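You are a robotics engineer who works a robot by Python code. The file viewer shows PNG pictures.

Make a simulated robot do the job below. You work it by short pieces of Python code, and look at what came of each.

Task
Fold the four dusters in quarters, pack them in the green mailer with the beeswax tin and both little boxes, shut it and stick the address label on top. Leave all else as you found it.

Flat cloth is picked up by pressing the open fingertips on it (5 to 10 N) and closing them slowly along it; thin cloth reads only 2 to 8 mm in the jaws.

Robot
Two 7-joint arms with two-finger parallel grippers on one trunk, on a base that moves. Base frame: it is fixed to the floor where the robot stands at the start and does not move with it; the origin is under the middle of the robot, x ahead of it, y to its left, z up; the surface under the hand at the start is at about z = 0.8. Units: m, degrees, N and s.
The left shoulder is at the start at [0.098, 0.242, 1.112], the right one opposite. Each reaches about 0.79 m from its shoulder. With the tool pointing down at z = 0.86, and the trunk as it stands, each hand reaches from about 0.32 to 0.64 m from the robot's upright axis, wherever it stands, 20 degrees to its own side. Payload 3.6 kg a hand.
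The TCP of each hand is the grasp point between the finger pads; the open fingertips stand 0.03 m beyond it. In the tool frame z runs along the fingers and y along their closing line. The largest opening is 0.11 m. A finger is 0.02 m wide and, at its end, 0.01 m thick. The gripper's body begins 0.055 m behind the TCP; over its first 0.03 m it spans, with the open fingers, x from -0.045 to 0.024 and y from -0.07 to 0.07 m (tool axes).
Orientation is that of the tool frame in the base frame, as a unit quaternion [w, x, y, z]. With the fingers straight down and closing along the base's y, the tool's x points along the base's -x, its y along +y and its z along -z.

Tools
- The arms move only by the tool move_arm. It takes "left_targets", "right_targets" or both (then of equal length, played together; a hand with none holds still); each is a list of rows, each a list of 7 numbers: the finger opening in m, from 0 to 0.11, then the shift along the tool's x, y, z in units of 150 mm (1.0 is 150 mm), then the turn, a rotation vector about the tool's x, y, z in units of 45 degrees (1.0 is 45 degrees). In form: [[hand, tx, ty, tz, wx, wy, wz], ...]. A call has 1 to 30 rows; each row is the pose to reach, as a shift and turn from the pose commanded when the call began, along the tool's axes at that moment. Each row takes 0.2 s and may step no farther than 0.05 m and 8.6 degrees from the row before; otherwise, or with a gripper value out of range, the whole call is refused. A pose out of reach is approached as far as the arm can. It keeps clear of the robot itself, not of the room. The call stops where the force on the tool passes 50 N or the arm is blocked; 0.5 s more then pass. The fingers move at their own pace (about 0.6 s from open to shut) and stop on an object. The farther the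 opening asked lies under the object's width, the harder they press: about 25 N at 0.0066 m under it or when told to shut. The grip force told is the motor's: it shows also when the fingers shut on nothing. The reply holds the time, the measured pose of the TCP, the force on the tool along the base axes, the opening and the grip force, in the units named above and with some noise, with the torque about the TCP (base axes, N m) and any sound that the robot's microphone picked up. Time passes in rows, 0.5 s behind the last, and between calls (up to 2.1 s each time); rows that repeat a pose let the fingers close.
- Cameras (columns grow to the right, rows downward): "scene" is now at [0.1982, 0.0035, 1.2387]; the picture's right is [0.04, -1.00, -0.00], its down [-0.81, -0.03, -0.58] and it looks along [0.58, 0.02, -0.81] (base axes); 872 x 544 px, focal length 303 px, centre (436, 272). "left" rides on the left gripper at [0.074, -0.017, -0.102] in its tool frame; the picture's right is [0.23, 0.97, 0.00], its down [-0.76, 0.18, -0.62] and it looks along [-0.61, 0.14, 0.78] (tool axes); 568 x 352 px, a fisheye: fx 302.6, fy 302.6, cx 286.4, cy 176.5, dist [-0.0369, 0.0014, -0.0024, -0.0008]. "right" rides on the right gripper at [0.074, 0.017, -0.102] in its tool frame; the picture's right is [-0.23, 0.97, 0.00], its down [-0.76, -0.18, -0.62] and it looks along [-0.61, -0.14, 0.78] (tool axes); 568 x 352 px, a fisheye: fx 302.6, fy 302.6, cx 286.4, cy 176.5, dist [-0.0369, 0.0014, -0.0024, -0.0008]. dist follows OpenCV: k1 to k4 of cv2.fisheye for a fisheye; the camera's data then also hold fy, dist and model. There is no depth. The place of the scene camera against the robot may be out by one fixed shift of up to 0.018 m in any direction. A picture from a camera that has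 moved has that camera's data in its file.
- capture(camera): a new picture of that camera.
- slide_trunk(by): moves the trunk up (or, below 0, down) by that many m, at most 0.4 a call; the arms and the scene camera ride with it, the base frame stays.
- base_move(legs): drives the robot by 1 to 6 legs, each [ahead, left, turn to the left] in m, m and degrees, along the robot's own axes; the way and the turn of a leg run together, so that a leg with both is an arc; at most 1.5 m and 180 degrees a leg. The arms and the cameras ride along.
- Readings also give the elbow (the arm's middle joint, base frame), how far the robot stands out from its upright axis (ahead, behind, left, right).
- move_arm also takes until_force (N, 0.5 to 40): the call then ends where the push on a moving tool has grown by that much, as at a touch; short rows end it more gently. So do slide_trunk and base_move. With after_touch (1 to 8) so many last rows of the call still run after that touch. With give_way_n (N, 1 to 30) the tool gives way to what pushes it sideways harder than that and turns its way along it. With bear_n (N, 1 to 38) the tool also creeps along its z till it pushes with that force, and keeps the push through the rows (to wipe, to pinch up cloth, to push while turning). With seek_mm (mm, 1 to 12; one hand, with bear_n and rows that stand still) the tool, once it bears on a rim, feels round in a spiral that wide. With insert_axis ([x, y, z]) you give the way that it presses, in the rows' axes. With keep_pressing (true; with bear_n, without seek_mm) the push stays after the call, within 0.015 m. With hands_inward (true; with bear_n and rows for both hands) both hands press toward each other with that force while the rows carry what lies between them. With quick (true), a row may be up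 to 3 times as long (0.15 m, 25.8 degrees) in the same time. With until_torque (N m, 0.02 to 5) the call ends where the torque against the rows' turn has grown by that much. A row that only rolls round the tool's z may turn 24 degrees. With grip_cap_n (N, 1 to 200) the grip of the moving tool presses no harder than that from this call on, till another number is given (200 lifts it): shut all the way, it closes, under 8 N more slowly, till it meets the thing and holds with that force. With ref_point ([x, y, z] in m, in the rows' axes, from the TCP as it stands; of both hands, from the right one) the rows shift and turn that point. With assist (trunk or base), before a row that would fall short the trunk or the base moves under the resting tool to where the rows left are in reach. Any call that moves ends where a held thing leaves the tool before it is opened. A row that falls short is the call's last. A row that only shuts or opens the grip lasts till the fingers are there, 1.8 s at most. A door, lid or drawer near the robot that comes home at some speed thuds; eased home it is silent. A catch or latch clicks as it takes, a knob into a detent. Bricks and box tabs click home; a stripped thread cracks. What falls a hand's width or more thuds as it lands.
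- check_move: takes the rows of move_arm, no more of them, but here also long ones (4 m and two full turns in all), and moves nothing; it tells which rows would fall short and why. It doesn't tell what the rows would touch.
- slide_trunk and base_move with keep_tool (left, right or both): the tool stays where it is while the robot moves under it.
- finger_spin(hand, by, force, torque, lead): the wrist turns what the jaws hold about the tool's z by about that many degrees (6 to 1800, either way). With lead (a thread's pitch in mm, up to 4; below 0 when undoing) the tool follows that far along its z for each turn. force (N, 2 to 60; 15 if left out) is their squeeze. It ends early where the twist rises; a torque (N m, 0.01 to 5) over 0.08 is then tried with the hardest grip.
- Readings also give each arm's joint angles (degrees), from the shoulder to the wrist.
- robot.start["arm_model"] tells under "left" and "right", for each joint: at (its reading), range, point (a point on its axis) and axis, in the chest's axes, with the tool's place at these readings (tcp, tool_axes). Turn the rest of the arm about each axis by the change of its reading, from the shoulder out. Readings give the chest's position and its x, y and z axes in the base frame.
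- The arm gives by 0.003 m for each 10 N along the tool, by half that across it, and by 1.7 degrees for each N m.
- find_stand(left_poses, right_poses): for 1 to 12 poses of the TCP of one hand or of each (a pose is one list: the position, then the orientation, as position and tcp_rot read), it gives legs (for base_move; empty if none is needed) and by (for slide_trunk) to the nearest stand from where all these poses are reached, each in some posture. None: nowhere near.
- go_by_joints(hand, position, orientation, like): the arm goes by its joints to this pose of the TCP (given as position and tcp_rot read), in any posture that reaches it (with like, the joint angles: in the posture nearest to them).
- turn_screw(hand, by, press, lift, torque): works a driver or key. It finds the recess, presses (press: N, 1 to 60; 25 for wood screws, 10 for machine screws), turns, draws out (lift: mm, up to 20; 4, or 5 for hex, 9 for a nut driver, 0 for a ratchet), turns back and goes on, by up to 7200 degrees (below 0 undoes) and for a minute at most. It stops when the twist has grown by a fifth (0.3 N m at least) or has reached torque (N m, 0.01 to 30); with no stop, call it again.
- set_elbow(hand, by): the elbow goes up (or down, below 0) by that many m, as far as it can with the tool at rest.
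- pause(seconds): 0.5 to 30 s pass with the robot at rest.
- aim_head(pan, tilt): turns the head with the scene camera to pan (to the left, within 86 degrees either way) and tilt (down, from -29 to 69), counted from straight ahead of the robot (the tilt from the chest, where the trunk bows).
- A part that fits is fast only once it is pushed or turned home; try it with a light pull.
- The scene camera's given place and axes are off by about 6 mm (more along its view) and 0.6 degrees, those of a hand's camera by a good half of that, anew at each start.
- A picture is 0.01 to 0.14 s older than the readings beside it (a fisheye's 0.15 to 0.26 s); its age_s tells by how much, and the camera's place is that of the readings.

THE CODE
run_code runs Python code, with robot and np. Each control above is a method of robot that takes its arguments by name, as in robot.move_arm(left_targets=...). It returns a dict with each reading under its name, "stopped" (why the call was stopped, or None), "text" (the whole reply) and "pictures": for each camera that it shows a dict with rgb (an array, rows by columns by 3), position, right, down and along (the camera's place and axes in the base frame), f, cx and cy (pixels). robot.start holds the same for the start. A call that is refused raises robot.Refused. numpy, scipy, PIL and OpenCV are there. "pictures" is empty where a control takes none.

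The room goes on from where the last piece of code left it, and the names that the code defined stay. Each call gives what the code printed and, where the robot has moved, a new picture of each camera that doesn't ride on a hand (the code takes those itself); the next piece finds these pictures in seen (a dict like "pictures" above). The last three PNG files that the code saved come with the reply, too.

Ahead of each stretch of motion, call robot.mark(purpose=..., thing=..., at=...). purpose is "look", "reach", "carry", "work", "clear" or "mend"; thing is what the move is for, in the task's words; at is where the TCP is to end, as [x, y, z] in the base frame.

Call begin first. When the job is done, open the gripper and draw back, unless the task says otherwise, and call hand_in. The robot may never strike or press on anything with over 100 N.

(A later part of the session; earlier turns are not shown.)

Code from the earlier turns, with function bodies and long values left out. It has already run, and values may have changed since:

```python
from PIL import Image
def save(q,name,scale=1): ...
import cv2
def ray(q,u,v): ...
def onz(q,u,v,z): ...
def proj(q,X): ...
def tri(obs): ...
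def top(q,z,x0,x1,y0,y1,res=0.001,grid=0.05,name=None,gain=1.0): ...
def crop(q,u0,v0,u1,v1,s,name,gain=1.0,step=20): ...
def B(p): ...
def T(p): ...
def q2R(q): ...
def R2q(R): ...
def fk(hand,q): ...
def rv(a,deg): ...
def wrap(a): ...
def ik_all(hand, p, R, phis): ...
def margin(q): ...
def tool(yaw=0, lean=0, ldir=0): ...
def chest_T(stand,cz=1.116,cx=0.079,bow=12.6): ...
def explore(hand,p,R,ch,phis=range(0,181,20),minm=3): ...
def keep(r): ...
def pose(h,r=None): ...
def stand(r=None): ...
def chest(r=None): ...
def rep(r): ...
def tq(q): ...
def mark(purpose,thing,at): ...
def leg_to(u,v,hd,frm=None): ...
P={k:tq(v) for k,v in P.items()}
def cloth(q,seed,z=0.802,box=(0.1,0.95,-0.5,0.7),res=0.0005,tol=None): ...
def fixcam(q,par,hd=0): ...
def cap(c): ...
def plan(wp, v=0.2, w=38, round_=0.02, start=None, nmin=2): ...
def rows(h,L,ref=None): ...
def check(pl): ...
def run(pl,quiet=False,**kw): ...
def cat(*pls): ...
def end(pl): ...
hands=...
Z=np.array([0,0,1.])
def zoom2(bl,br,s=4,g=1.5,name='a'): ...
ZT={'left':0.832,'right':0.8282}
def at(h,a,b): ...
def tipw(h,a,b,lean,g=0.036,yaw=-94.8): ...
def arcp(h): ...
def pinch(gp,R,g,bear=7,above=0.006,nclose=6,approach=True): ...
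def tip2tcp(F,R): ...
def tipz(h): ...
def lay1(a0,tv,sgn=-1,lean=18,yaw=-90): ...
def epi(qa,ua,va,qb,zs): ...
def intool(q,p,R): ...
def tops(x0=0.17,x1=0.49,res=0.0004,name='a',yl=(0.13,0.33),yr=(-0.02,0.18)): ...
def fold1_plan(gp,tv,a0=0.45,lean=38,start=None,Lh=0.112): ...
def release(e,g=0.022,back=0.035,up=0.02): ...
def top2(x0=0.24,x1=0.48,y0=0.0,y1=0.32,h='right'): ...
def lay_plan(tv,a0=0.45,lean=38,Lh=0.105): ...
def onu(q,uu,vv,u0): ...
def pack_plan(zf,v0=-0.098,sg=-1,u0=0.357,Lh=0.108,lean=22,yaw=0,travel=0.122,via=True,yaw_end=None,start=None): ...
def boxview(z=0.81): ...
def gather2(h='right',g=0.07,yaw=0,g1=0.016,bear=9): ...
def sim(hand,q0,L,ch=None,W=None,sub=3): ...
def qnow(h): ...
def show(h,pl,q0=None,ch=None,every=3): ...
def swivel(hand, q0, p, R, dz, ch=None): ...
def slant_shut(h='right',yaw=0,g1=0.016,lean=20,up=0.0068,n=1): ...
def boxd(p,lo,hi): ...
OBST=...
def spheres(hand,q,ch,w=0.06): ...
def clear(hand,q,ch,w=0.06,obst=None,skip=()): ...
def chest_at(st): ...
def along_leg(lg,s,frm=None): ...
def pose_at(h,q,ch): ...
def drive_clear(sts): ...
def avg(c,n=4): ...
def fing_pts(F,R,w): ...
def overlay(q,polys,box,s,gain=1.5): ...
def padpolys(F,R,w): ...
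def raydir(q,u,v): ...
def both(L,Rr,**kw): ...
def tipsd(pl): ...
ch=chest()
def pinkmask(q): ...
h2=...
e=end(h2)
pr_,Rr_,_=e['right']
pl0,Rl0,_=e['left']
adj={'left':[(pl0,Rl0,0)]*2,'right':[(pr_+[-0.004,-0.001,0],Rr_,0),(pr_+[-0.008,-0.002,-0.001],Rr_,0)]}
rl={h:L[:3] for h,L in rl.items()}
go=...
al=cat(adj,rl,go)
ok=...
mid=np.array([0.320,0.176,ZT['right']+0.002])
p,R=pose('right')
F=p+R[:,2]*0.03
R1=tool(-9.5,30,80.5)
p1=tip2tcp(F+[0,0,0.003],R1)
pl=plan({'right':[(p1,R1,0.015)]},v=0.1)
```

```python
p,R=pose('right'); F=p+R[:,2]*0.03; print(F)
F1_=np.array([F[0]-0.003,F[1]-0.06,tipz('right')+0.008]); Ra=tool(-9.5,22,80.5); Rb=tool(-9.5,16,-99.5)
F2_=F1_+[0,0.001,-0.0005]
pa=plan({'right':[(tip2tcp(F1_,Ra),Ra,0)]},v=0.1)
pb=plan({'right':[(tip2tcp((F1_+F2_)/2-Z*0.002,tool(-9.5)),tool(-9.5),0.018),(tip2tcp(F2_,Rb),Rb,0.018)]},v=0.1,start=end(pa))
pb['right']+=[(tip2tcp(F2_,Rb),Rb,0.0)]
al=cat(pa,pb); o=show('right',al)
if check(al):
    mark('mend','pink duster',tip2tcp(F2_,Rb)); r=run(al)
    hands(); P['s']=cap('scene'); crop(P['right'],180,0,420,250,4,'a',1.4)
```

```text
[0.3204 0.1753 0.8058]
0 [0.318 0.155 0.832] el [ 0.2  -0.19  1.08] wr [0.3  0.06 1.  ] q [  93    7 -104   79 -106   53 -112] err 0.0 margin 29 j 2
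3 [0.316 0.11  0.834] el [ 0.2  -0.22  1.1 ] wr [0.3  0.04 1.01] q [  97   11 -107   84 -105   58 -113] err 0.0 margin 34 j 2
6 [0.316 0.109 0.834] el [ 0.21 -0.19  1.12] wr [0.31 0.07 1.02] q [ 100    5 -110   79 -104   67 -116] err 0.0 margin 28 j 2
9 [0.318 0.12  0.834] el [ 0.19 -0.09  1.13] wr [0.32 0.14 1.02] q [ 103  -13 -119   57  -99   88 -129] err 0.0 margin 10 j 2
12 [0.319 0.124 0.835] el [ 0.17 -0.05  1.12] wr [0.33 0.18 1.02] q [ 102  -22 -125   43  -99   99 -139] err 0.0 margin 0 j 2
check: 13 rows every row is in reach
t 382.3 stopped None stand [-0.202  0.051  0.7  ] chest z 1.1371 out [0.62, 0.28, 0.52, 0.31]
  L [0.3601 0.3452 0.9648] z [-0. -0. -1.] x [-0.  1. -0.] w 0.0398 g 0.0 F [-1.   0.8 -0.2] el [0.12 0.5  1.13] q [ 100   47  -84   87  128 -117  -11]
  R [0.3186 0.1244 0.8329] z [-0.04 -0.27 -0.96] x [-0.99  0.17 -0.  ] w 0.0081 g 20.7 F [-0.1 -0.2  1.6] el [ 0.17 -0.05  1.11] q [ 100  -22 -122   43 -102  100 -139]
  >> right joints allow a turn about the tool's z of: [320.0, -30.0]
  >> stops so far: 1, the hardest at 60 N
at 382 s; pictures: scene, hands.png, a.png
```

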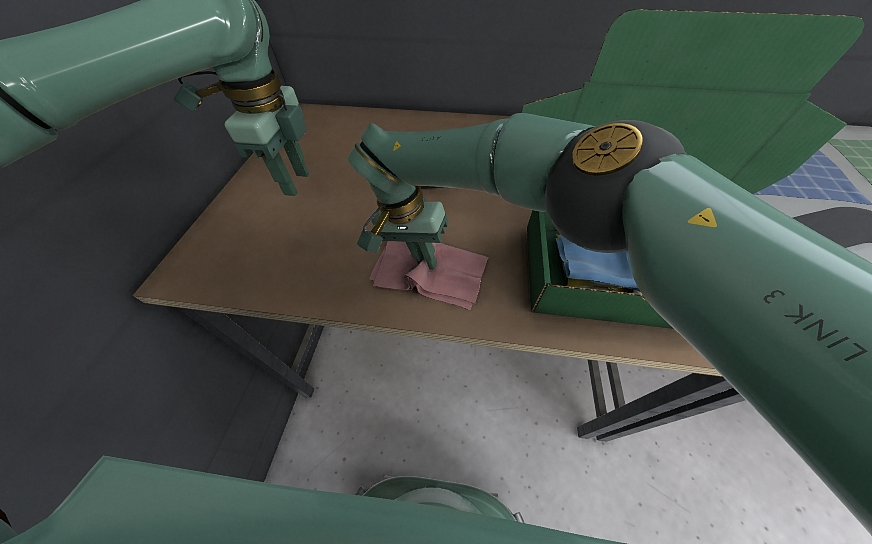

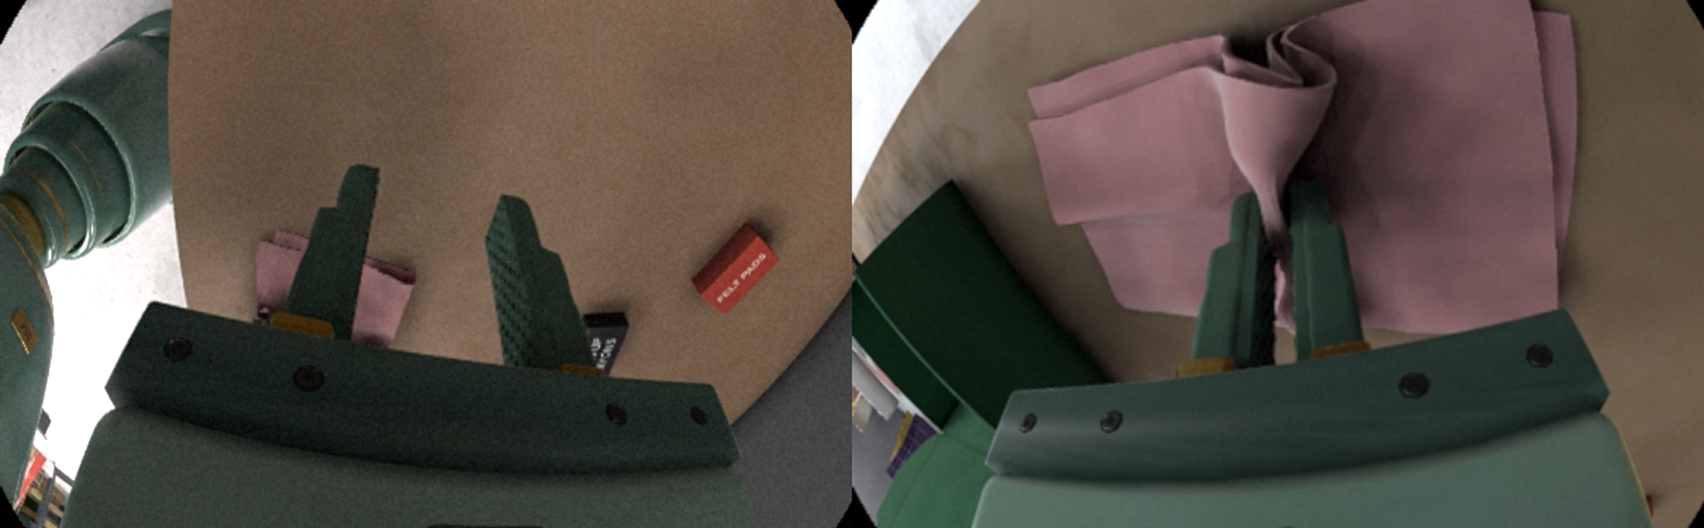

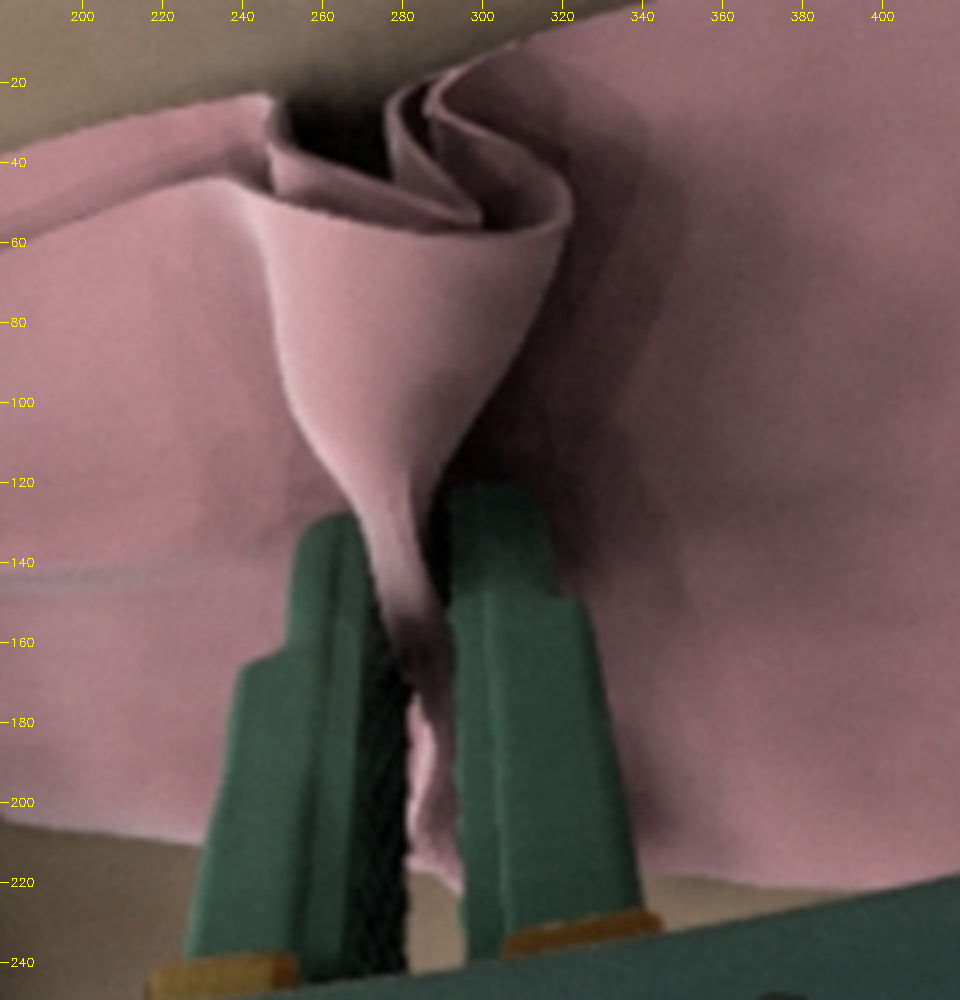

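```python
qR=avg('right',6); qS=avg('scene',4)
def enh(q,box,s,gam=0.55):
    u0,v0,u1,v1=box; im=cv2.resize(q['rgb'][v0:v1,u0:u1],None,fx=s,fy=s,interpolation=cv2.INTER_CUBIC).astype(float)/255
    im=(im-im.min())/(np.percentile(im,99.7)-im.min()); return (np.clip(im,0,1)**gam*255).astype(np.uint8)
Image.fromarray(np.concatenate([enh(qR,(245,100,325,230),8),enh(qS,(390,235,455,300),16)],1)).save('a.png')
top(qR,0.803,0.22,0.42,-0.01,0.25,res=0.00025,grid=0.02,name='b',gain=1.5)
```

```text
at 382 s; pictures: a.png, b.png
```

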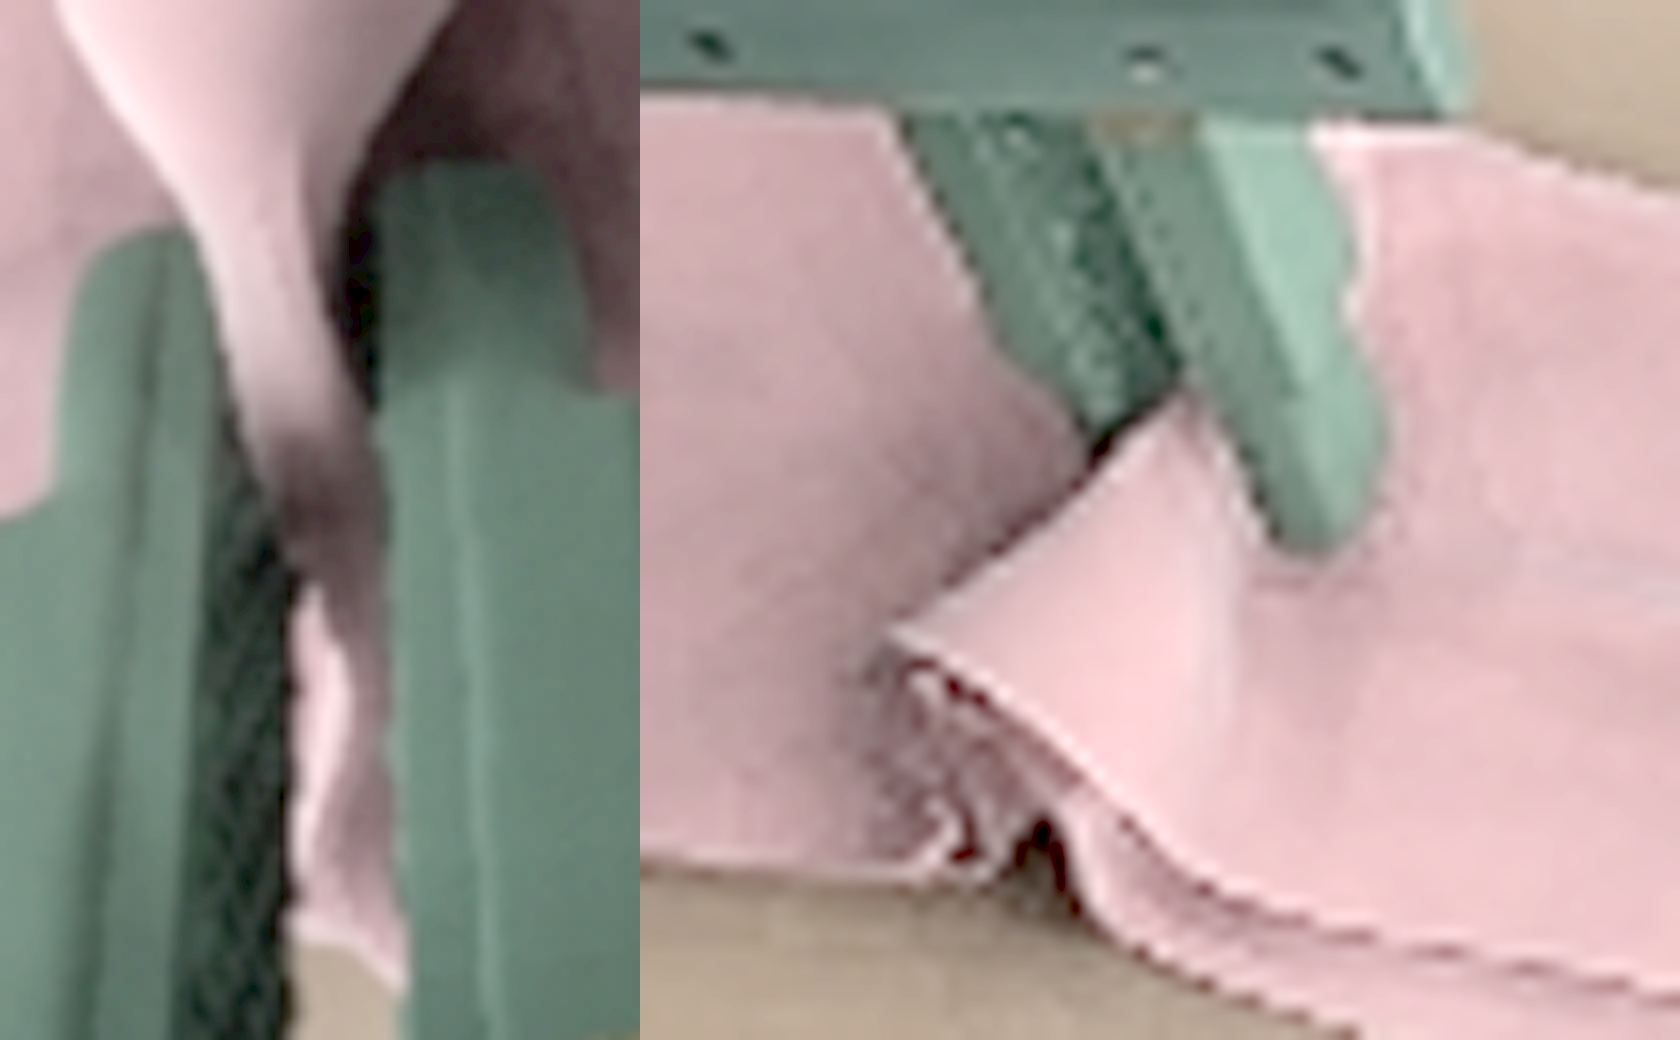

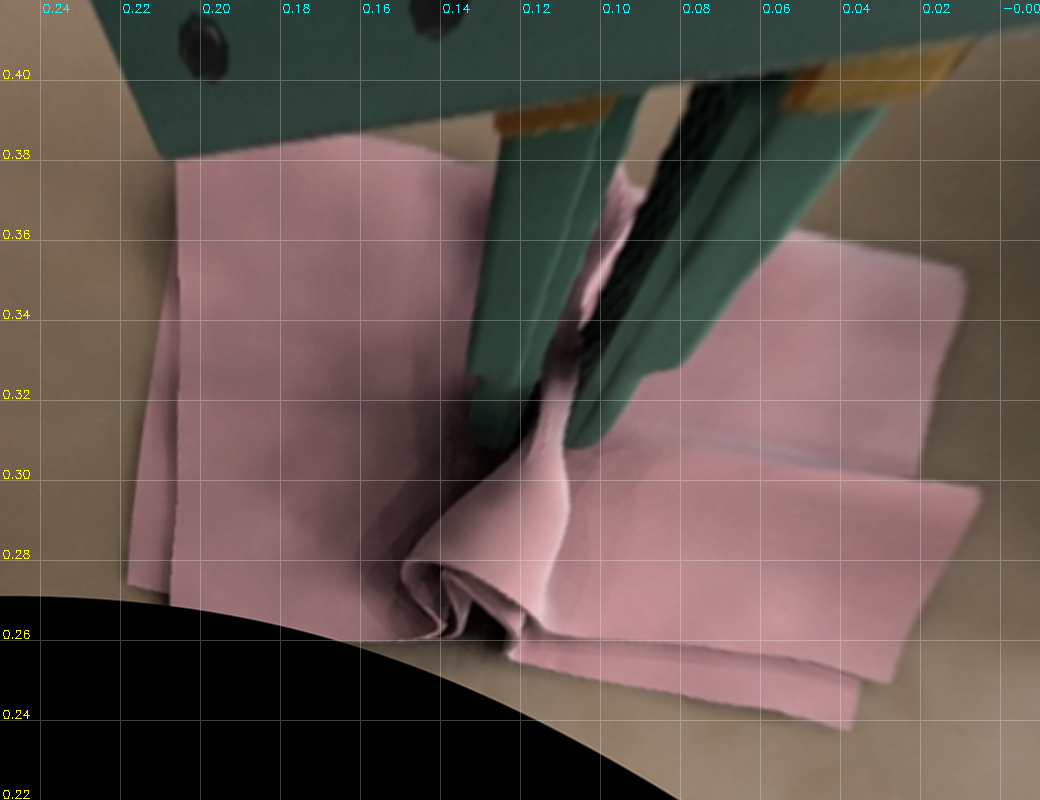

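```python
p,R=pose('right'); F=p+R[:,2]*0.03; print(F)
Ru=tool(-9.5); yv=Ru[:,1]
c=np.array([F[0],F[1],ZT['right']+0.011])+yv*0.005
pl=plan({'right':[(p+Z*0.005,R,0.02),(c,Ru,0.05)]},v=0.1)
mark('mend','pink duster',c); r=run(pl)
hands(); P['s']=cap('scene'); top2(0.20,0.44,-0.02,0.26)
```

```text
[0.3173 0.1163 0.804 ]
t 383.3 stopped None stand [-0.202  0.051  0.7  ] chest z 1.1381 out [0.62, 0.28, 0.52, 0.3]
  L [0.3605 0.3452 0.9648] z [-0. -0. -1.] x [-0.  1. -0.] w 0.0398 g 0.0 F [-0.8  0.9 -0.2] el [0.12 0.5  1.13] q [  99   47  -84   87  128 -117  -11]
  R [0.3184 0.1219 0.8387] z [-0.   -0.01 -1.  ] x [-0.99  0.16  0.  ] w 0.0499 g 0.1 F [-0.5 -0.3  0.5] el [ 0.2  -0.13  1.11] q [  99   -6 -109   65 -109   86 -125]
  >> right joints allow a turn about the tool's z of: [320.0, -40.0]
  >> stops so far: 1, the hardest at 60 N
at 383 s; pictures: scene, hands.png, a.png
```

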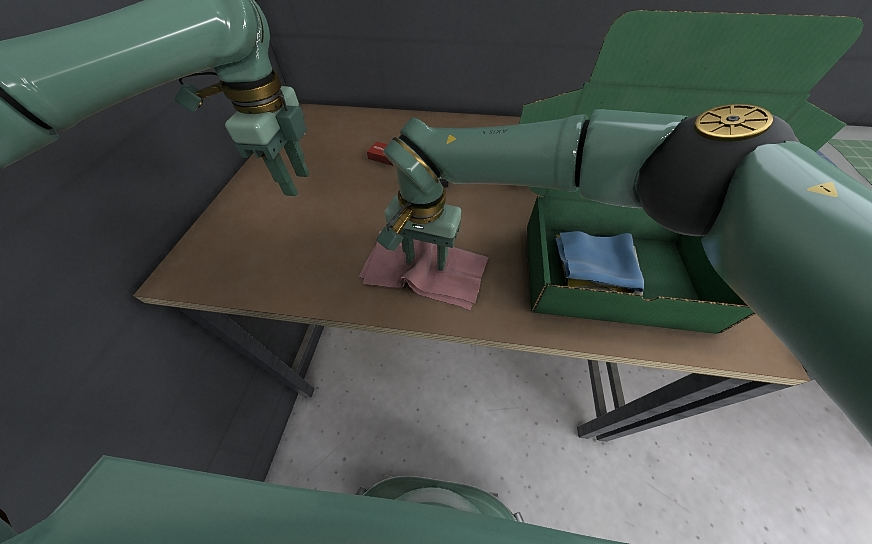

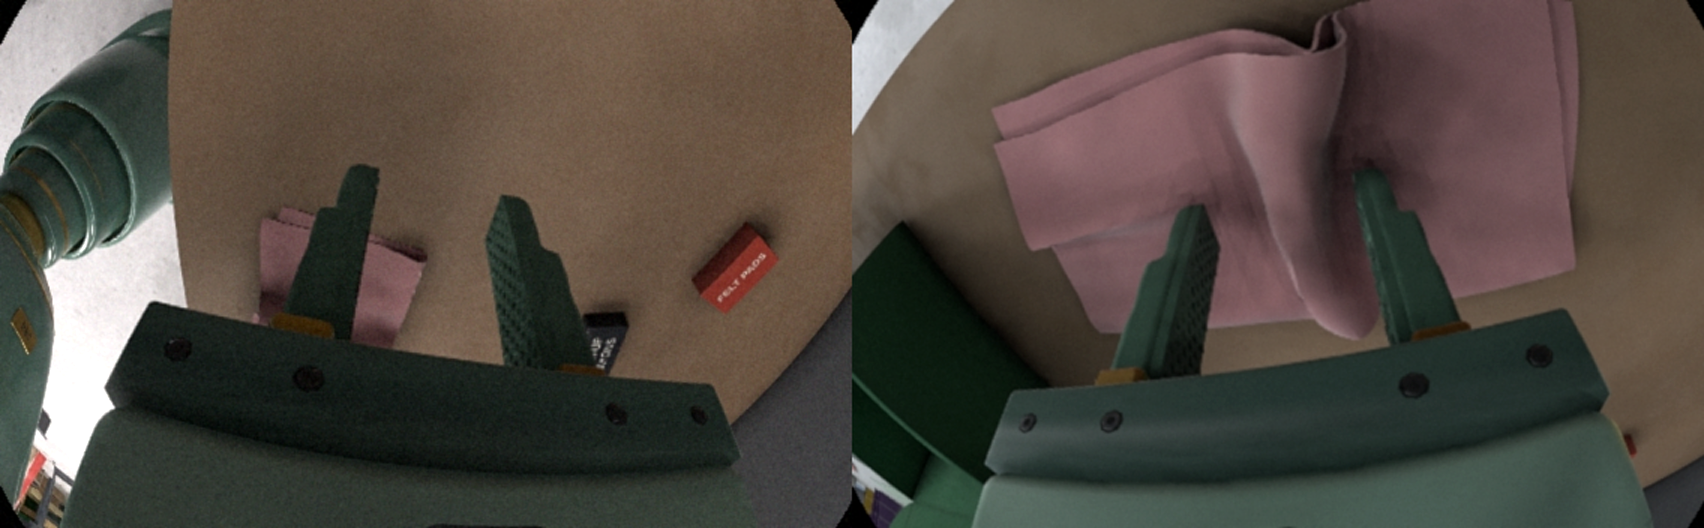

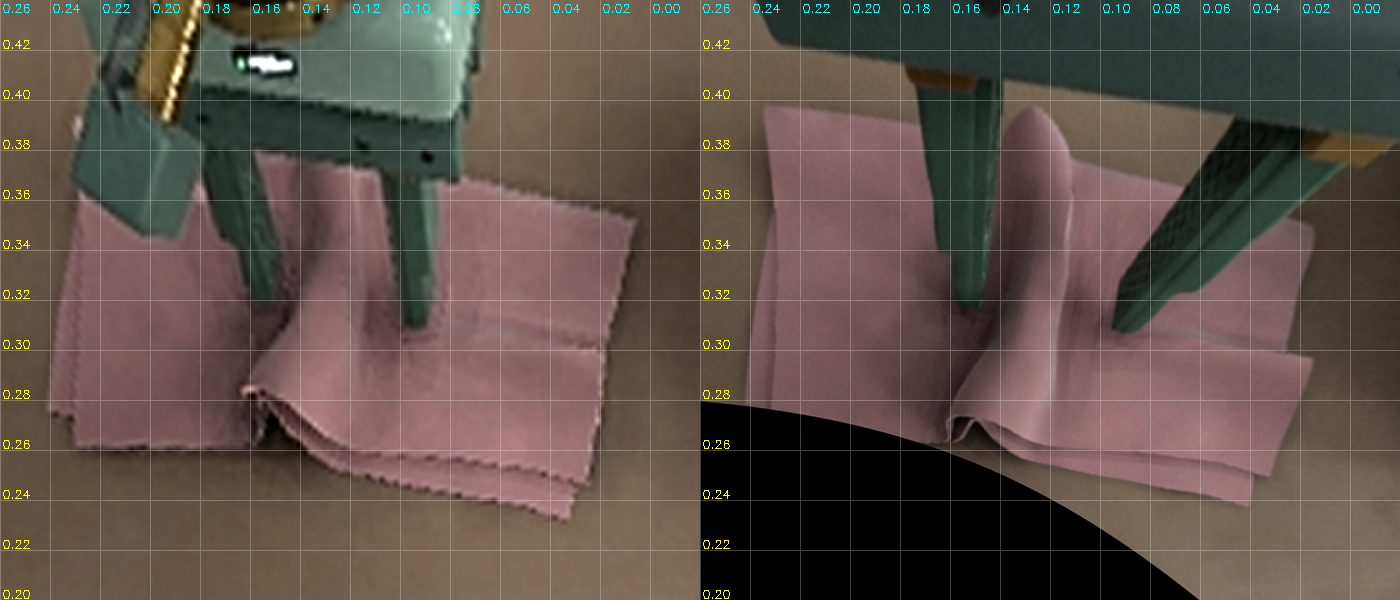

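```python
mark('work','pink duster',c-Z*0.009)
r=gather2(g=0.05)
r=slant_shut(yaw=-9.5)
hands(); P['s']=cap('scene'); crop(P['right'],180,0,420,250,4,'a',1.4)
```

```text
t 387.5 stopped None stand [-0.202  0.051  0.7  ] chest z 1.138 out [0.62, 0.28, 0.52, 0.3]
  L [0.3601 0.3451 0.9651] z [-0. -0. -1.] x [-0.  1. -0.] w 0.0398 g 0.1 F [-0.9  0.7 -0.3] el [0.12 0.5  1.13] q [  99   47  -84   87  128 -117  -11]
  R [0.3182 0.1218 0.8292] z [-0.01 -0.   -1.  ] x [-0.99  0.16  0.01] w 0.0148 g 2.5 F [-0.  -0.7  9.2] el [ 0.2  -0.13  1.11] q [  98   -6 -109   64 -109   85 -125]
  >> right joints allow a turn about the tool's z of: [320.0, -40.0]
  >> stops so far: 1, the hardest at 60 N
t 393.6 stopped None stand [-0.202  0.051  0.7  ] chest z 1.138 out [0.62, 0.28, 0.52, 0.33]
  L [0.3602 0.3452 0.9649] z [-0. -0. -1.] x [-0.  1. -0.] w 0.0398 g 0.0 F [-1.   0.7 -0.1] el [0.12 0.5  1.13] q [  99   47  -84   87  128 -117  -11]
  R [0.3162 0.1106 0.8309] z [ 0.05  0.33 -0.94] x [-0.99  0.16 -0.  ] w 0.0047 g 2.5 F [ 0.8 -0.8  3.5] el [ 0.2  -0.21  1.08] q [  92   10 -101   82 -112   67 -116]
  >> right joints allow a turn about the tool's z of: [310.0, -60.0]
  >> stops so far: 1, the hardest at 60 N
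at 394 s; pictures: scene, hands.png, a.png
```

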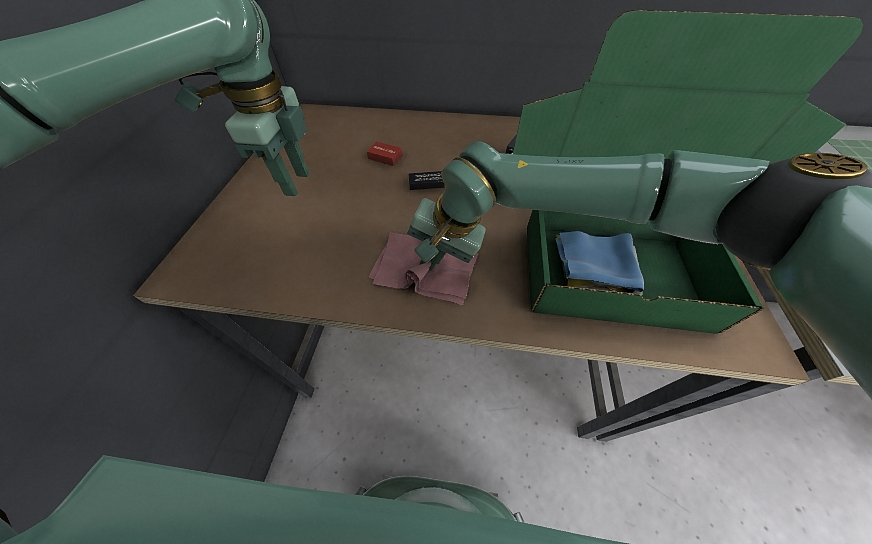

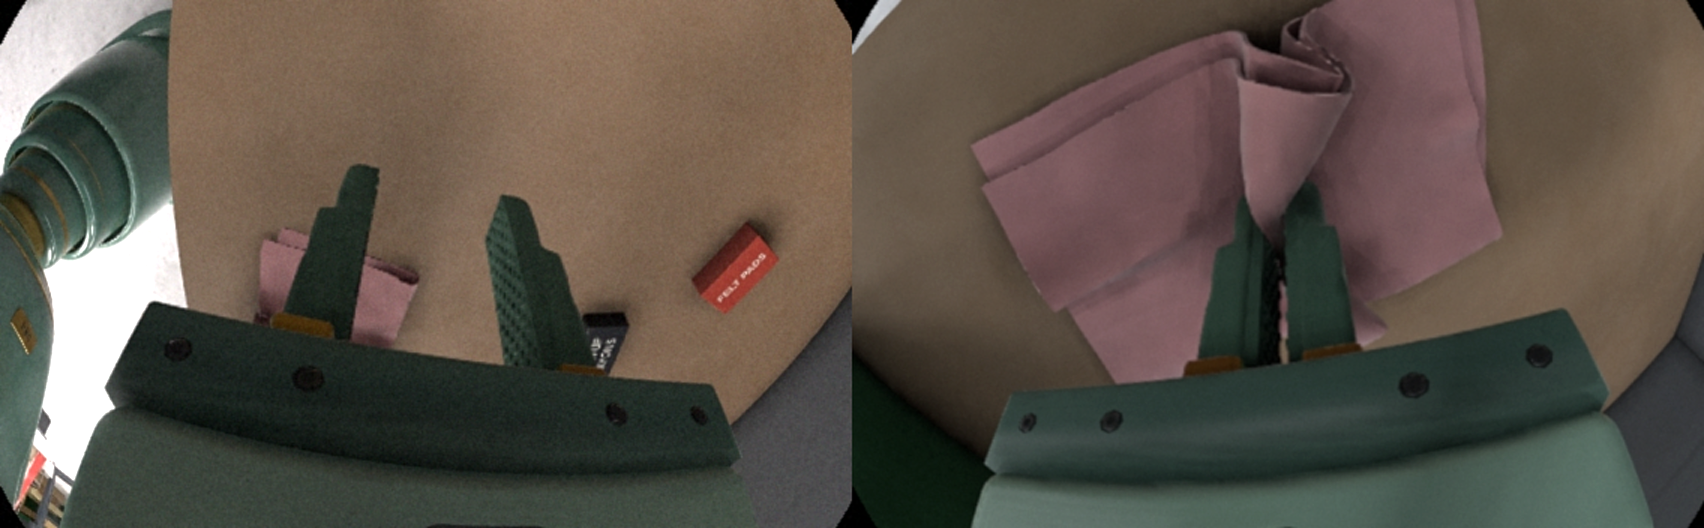

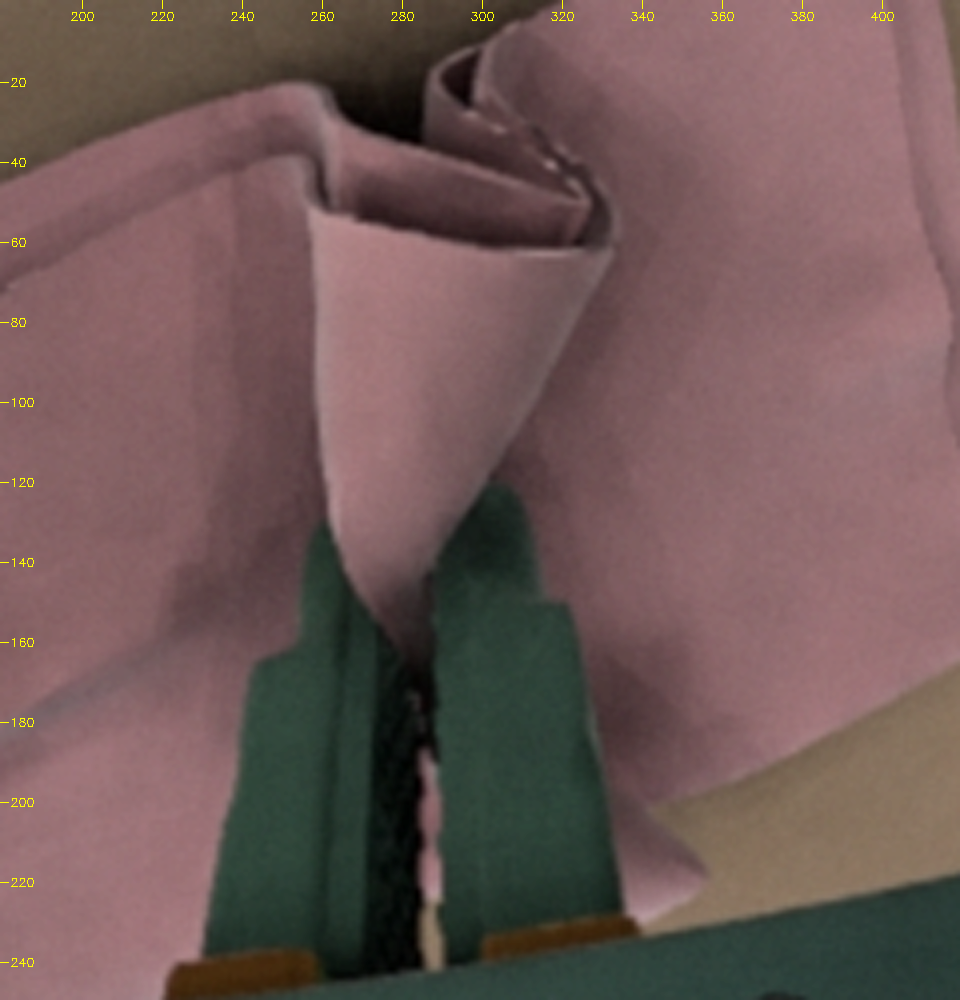

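```python
p,R=pose('right'); F=p+R[:,2]*0.03
R1=tool(-9.5,18,80.5)
pa=plan({'right':[(tip2tcp(F+[0,0,0.012],R1),R1,0)]},v=0.06)
pb=plan({'right':[((0.319,0.121,0.90),tool(-9,8,81),0),((0.322,0.115,0.97),tool(-6),0),((0.338,0.07,1.025),tool(-2),0)]},v=0.14,start=end(pa))
mark('carry','pink duster',(0.338,0.07,1.025))
r=run(cat(pa,pb))
hands(); P['s']=cap('scene')
q=P['s']; c=proj(q,np.array([0.338,0.07,0.94]))
crop(q,int(c[0])-90,int(c[1])-90,int(c[0])+90,int(c[1])+90,5,'a')
```

```text
t 396.8 stopped None stand [-0.202  0.051  0.7  ] chest z 1.138 out [0.62, 0.28, 0.52, 0.3]
  L [0.3604 0.3453 0.9648] z [-0. -0. -1.] x [-0.  1. -0.] w 0.0398 g 0.1 F [-1.   0.8 -0.3] el [0.12 0.5  1.13] q [  99   47  -84   87  128 -117  -11]
  R [0.3376 0.0703 1.0236] z [ 0. -0. -1.] x [-1.    0.04 -0.  ] w 0.0047 g 2.9 F [-0.4 -0.2 -0.1] el [ 0.19 -0.18  1.23] q [ 121    4 -105   72  -99  102 -144]
  >> right joints allow a turn about the tool's z of: [340.0, -20.0]
  >> stops so far: 1, the hardest at 60 N
at 398 s; pictures: scene, hands.png, a.png
```

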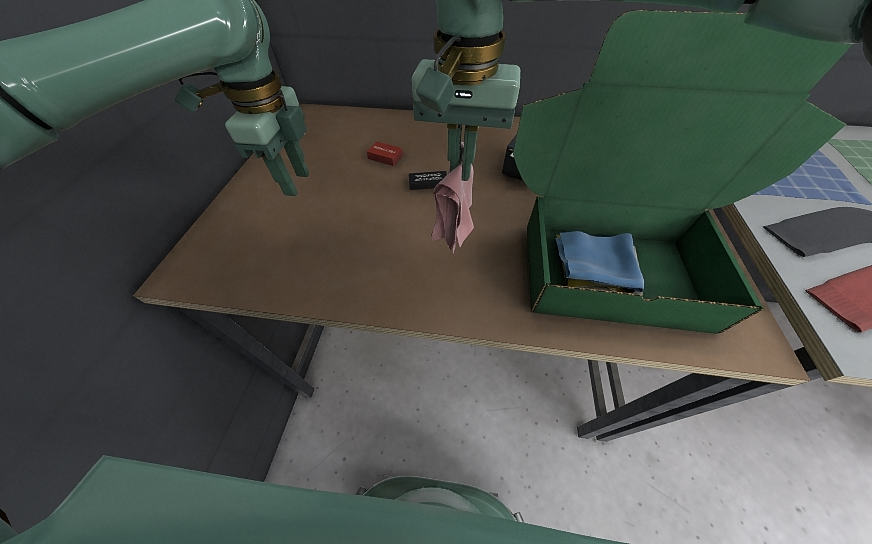

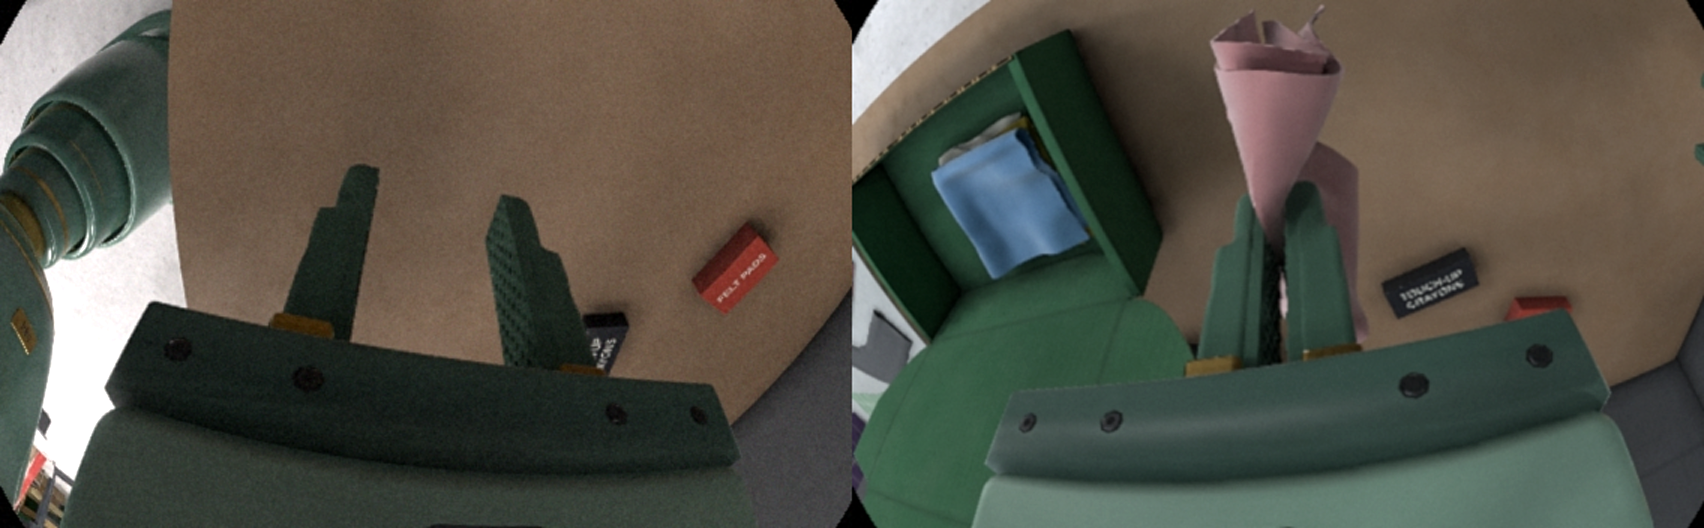

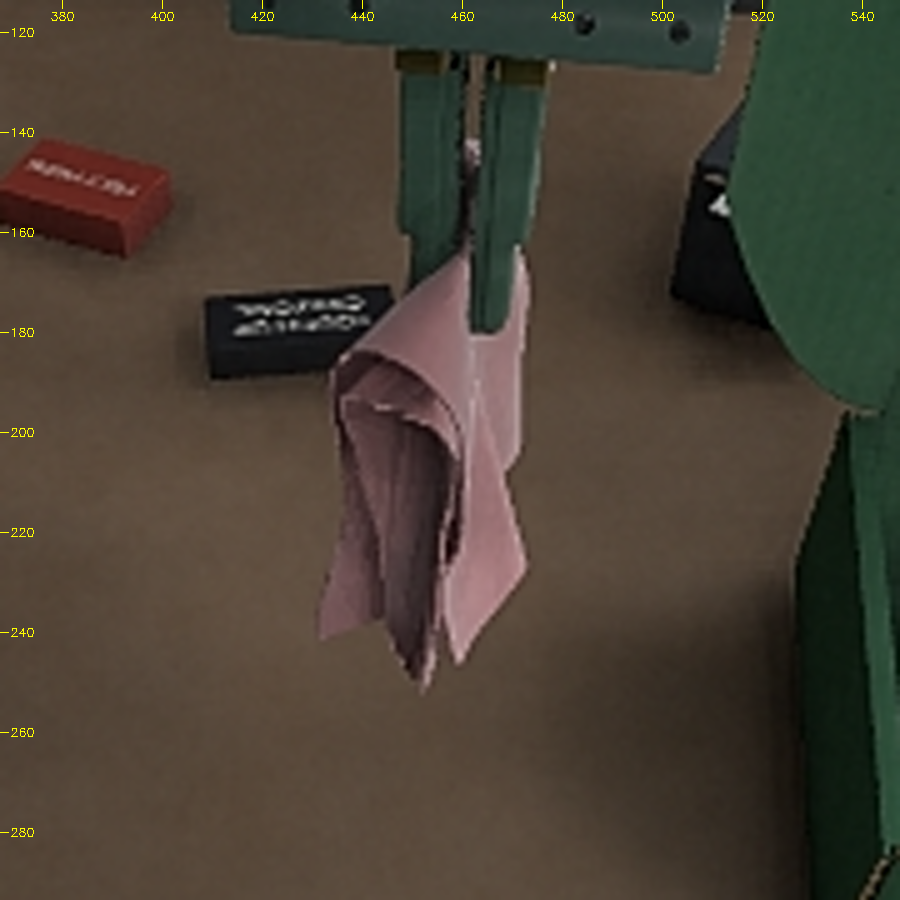

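```python
pl_=pack_plan(0.840,v0=-0.102,u0=0.352,Lh=0.102,lean=32,yaw=-3,yaw_end=-10,travel=0.122)
e=end(pl_)
rl=release(e,g=0.02,back=0.04,up=0.012)
o=show('right',cat(pl_,rl),every=5); ch=chest(); print(min(clear('right',x[0],ch,0.005,obst={k:OBST[k] for k in ['lid','flaps']}) for x in o))
if check(cat(pl_,rl)):
    mark('carry','pink duster',e['right'][0])
    r=run(pl_)
    hands(); P['s']=cap('scene'); boxview(0.85)
```

```text
0 [0.338 0.062 1.025] el [ 0.19 -0.19  1.23] wr [0.34 0.06 1.21] q [ 121    5 -105   73  -99  101 -145] err 0.0 margin 27 j 7
5 [ 0.351 -0.061  1.043] el [ 0.17 -0.29  1.25] wr [ 0.35 -0.06  1.23] q [ 125   23 -108   84  -99  103 -153] err 0.0 margin 19 j 7
10 [ 0.352 -0.141  0.966] el [ 0.14 -0.38  1.18] wr [ 0.35 -0.18  1.15] q [ 114   42 -106   92  -98   88 -155] err 0.0 margin 16 j 7
15 [ 0.352 -0.235  0.885] el [ 0.09 -0.43  1.12] wr [ 0.35 -0.33  1.05] q [  98   57 -101   83  -81   76 -175] err 0.0 margin -3 j 7
20 [ 0.354 -0.253  0.93 ] el [ 0.08 -0.44  1.13] wr [ 0.35 -0.35  1.09] q [ 103   59 -100   82  -81   83 -178] err 0.0 margin -6 j 7
(0.027, 'flaps', 'body')
check: 21 rows right hand would fall short: row 16, 17, 18, 19, 20, 21 (row 16: joint 7 at its end (1 is at the shoulder); short by 0.012 m and 2.0 degrees; another posture of the arm reaches the last pose; with assist the robot looks for a place from which the rows are in reach)
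at 398 s; pictures: scene
```

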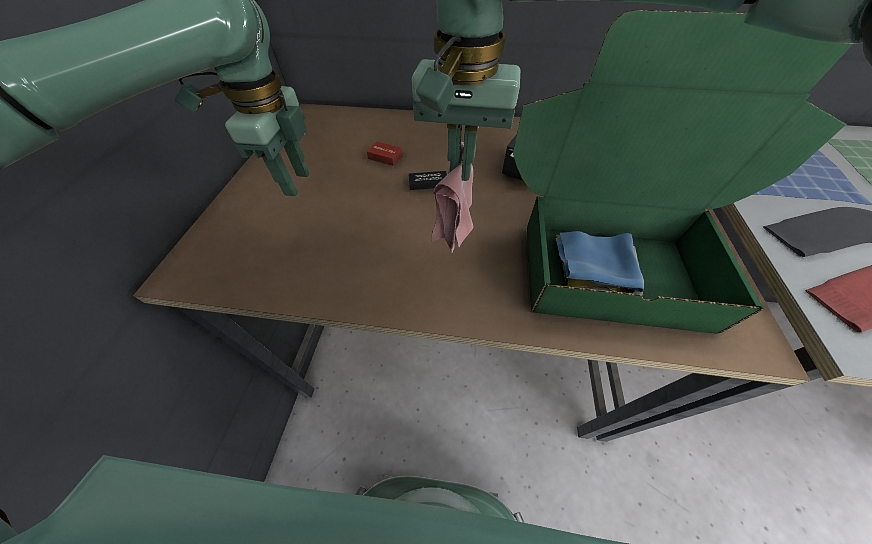

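```python
def pack_plan2(zf,v0,u0,Lh,lean,yaw,ye,travel,ld):
    R=tool(yaw); wp=[(tip2tcp((u0,v0+0.03,0.888+Lh+0.025),R),R,0),(tip2tcp((u0,v0,0.888+Lh+0.008),R),R,0)]
    for a,b,l in [(0,Lh+0.018,0.14),(0.02,Lh+0.002,0.28),(0.05,Lh-0.014,0.5),(0.083,0.062,0.7),(0.108,0.032,0.9),(travel,0.013,1)]:
        R=tool(yaw+(ye-yaw)*l**2,l*lean,ld); wp.append((tip2tcp((u0,v0-a,zf+b),R),R,0))
    return plan({'right':wp},v=0.13,round_=0.006)
pl_=pack_plan2(0.840,-0.102,0.352,0.102,31,-3,-11,0.122,74)
e=end(pl_); rl=release(e,g=0.02,back=0.04,up=0.012)
o=show('right',cat(pl_,rl),every=5)
if check(cat(pl_,rl)):
    mark('carry','pink duster',e['right'][0])
    r=run(pl_)
    hands(); P['s']=cap('scene'); boxview(0.85)
```

```text
0 [0.338 0.062 1.025] el [ 0.19 -0.19  1.23] wr [0.34 0.06 1.21] q [ 121    5 -105   73  -99  101 -145] err 0.0 margin 27 j 7
5 [ 0.351 -0.061  1.043] el [ 0.17 -0.29  1.25] wr [ 0.35 -0.06  1.23] q [ 125   23 -108   84  -99  103 -153] err 0.0 margin 19 j 7
10 [ 0.35  -0.141  0.967] el [ 0.14 -0.38  1.19] wr [ 0.34 -0.18  1.15] q [ 115   43 -106   95 -101   85 -151] err 0.0 margin 20 j 7
15 [ 0.348 -0.234  0.885] el [ 0.07 -0.45  1.12] wr [ 0.32 -0.32  1.05] q [  98   61 -101   92  -86   65 -165] err 0.0 margin 6 j 7
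20 [ 0.344 -0.25   0.93 ] el [ 0.05 -0.46  1.13] wr [ 0.32 -0.34  1.09] q [ 103   65  -99   94  -85   72 -168] err 0.0 margin 4 j 7
check: 21 rows every row is in reach
t 401.6 stopped None stand [-0.202  0.051  0.7  ] chest z 1.1381 out [0.62, 0.28, 0.52, 0.57]
  L [0.3604 0.3451 0.9648] z [-0. -0. -1.] x [-0.  1. -0.] w 0.0398 g 0.0 F [-1.1  0.9 -0.4] el [0.12 0.5  1.13] q [  99   47  -84   87  128 -117  -11]
  R [ 0.3484 -0.2382  0.877 ] z [ 0.14  0.5  -0.85] x [-0.98  0.2  -0.04] w 0.0047 g 3.3 F [-0.2 -0.6  0.4] el [ 0.07 -0.45  1.11] q [  95   62  -99   91  -85   64 -167]
  >> right joints allow a turn about the tool's z of: [340.0, 0.0]
  >> stops so far: 1, the hardest at 60 N
at 402 s; pictures: scene, hands.png, a.png
```

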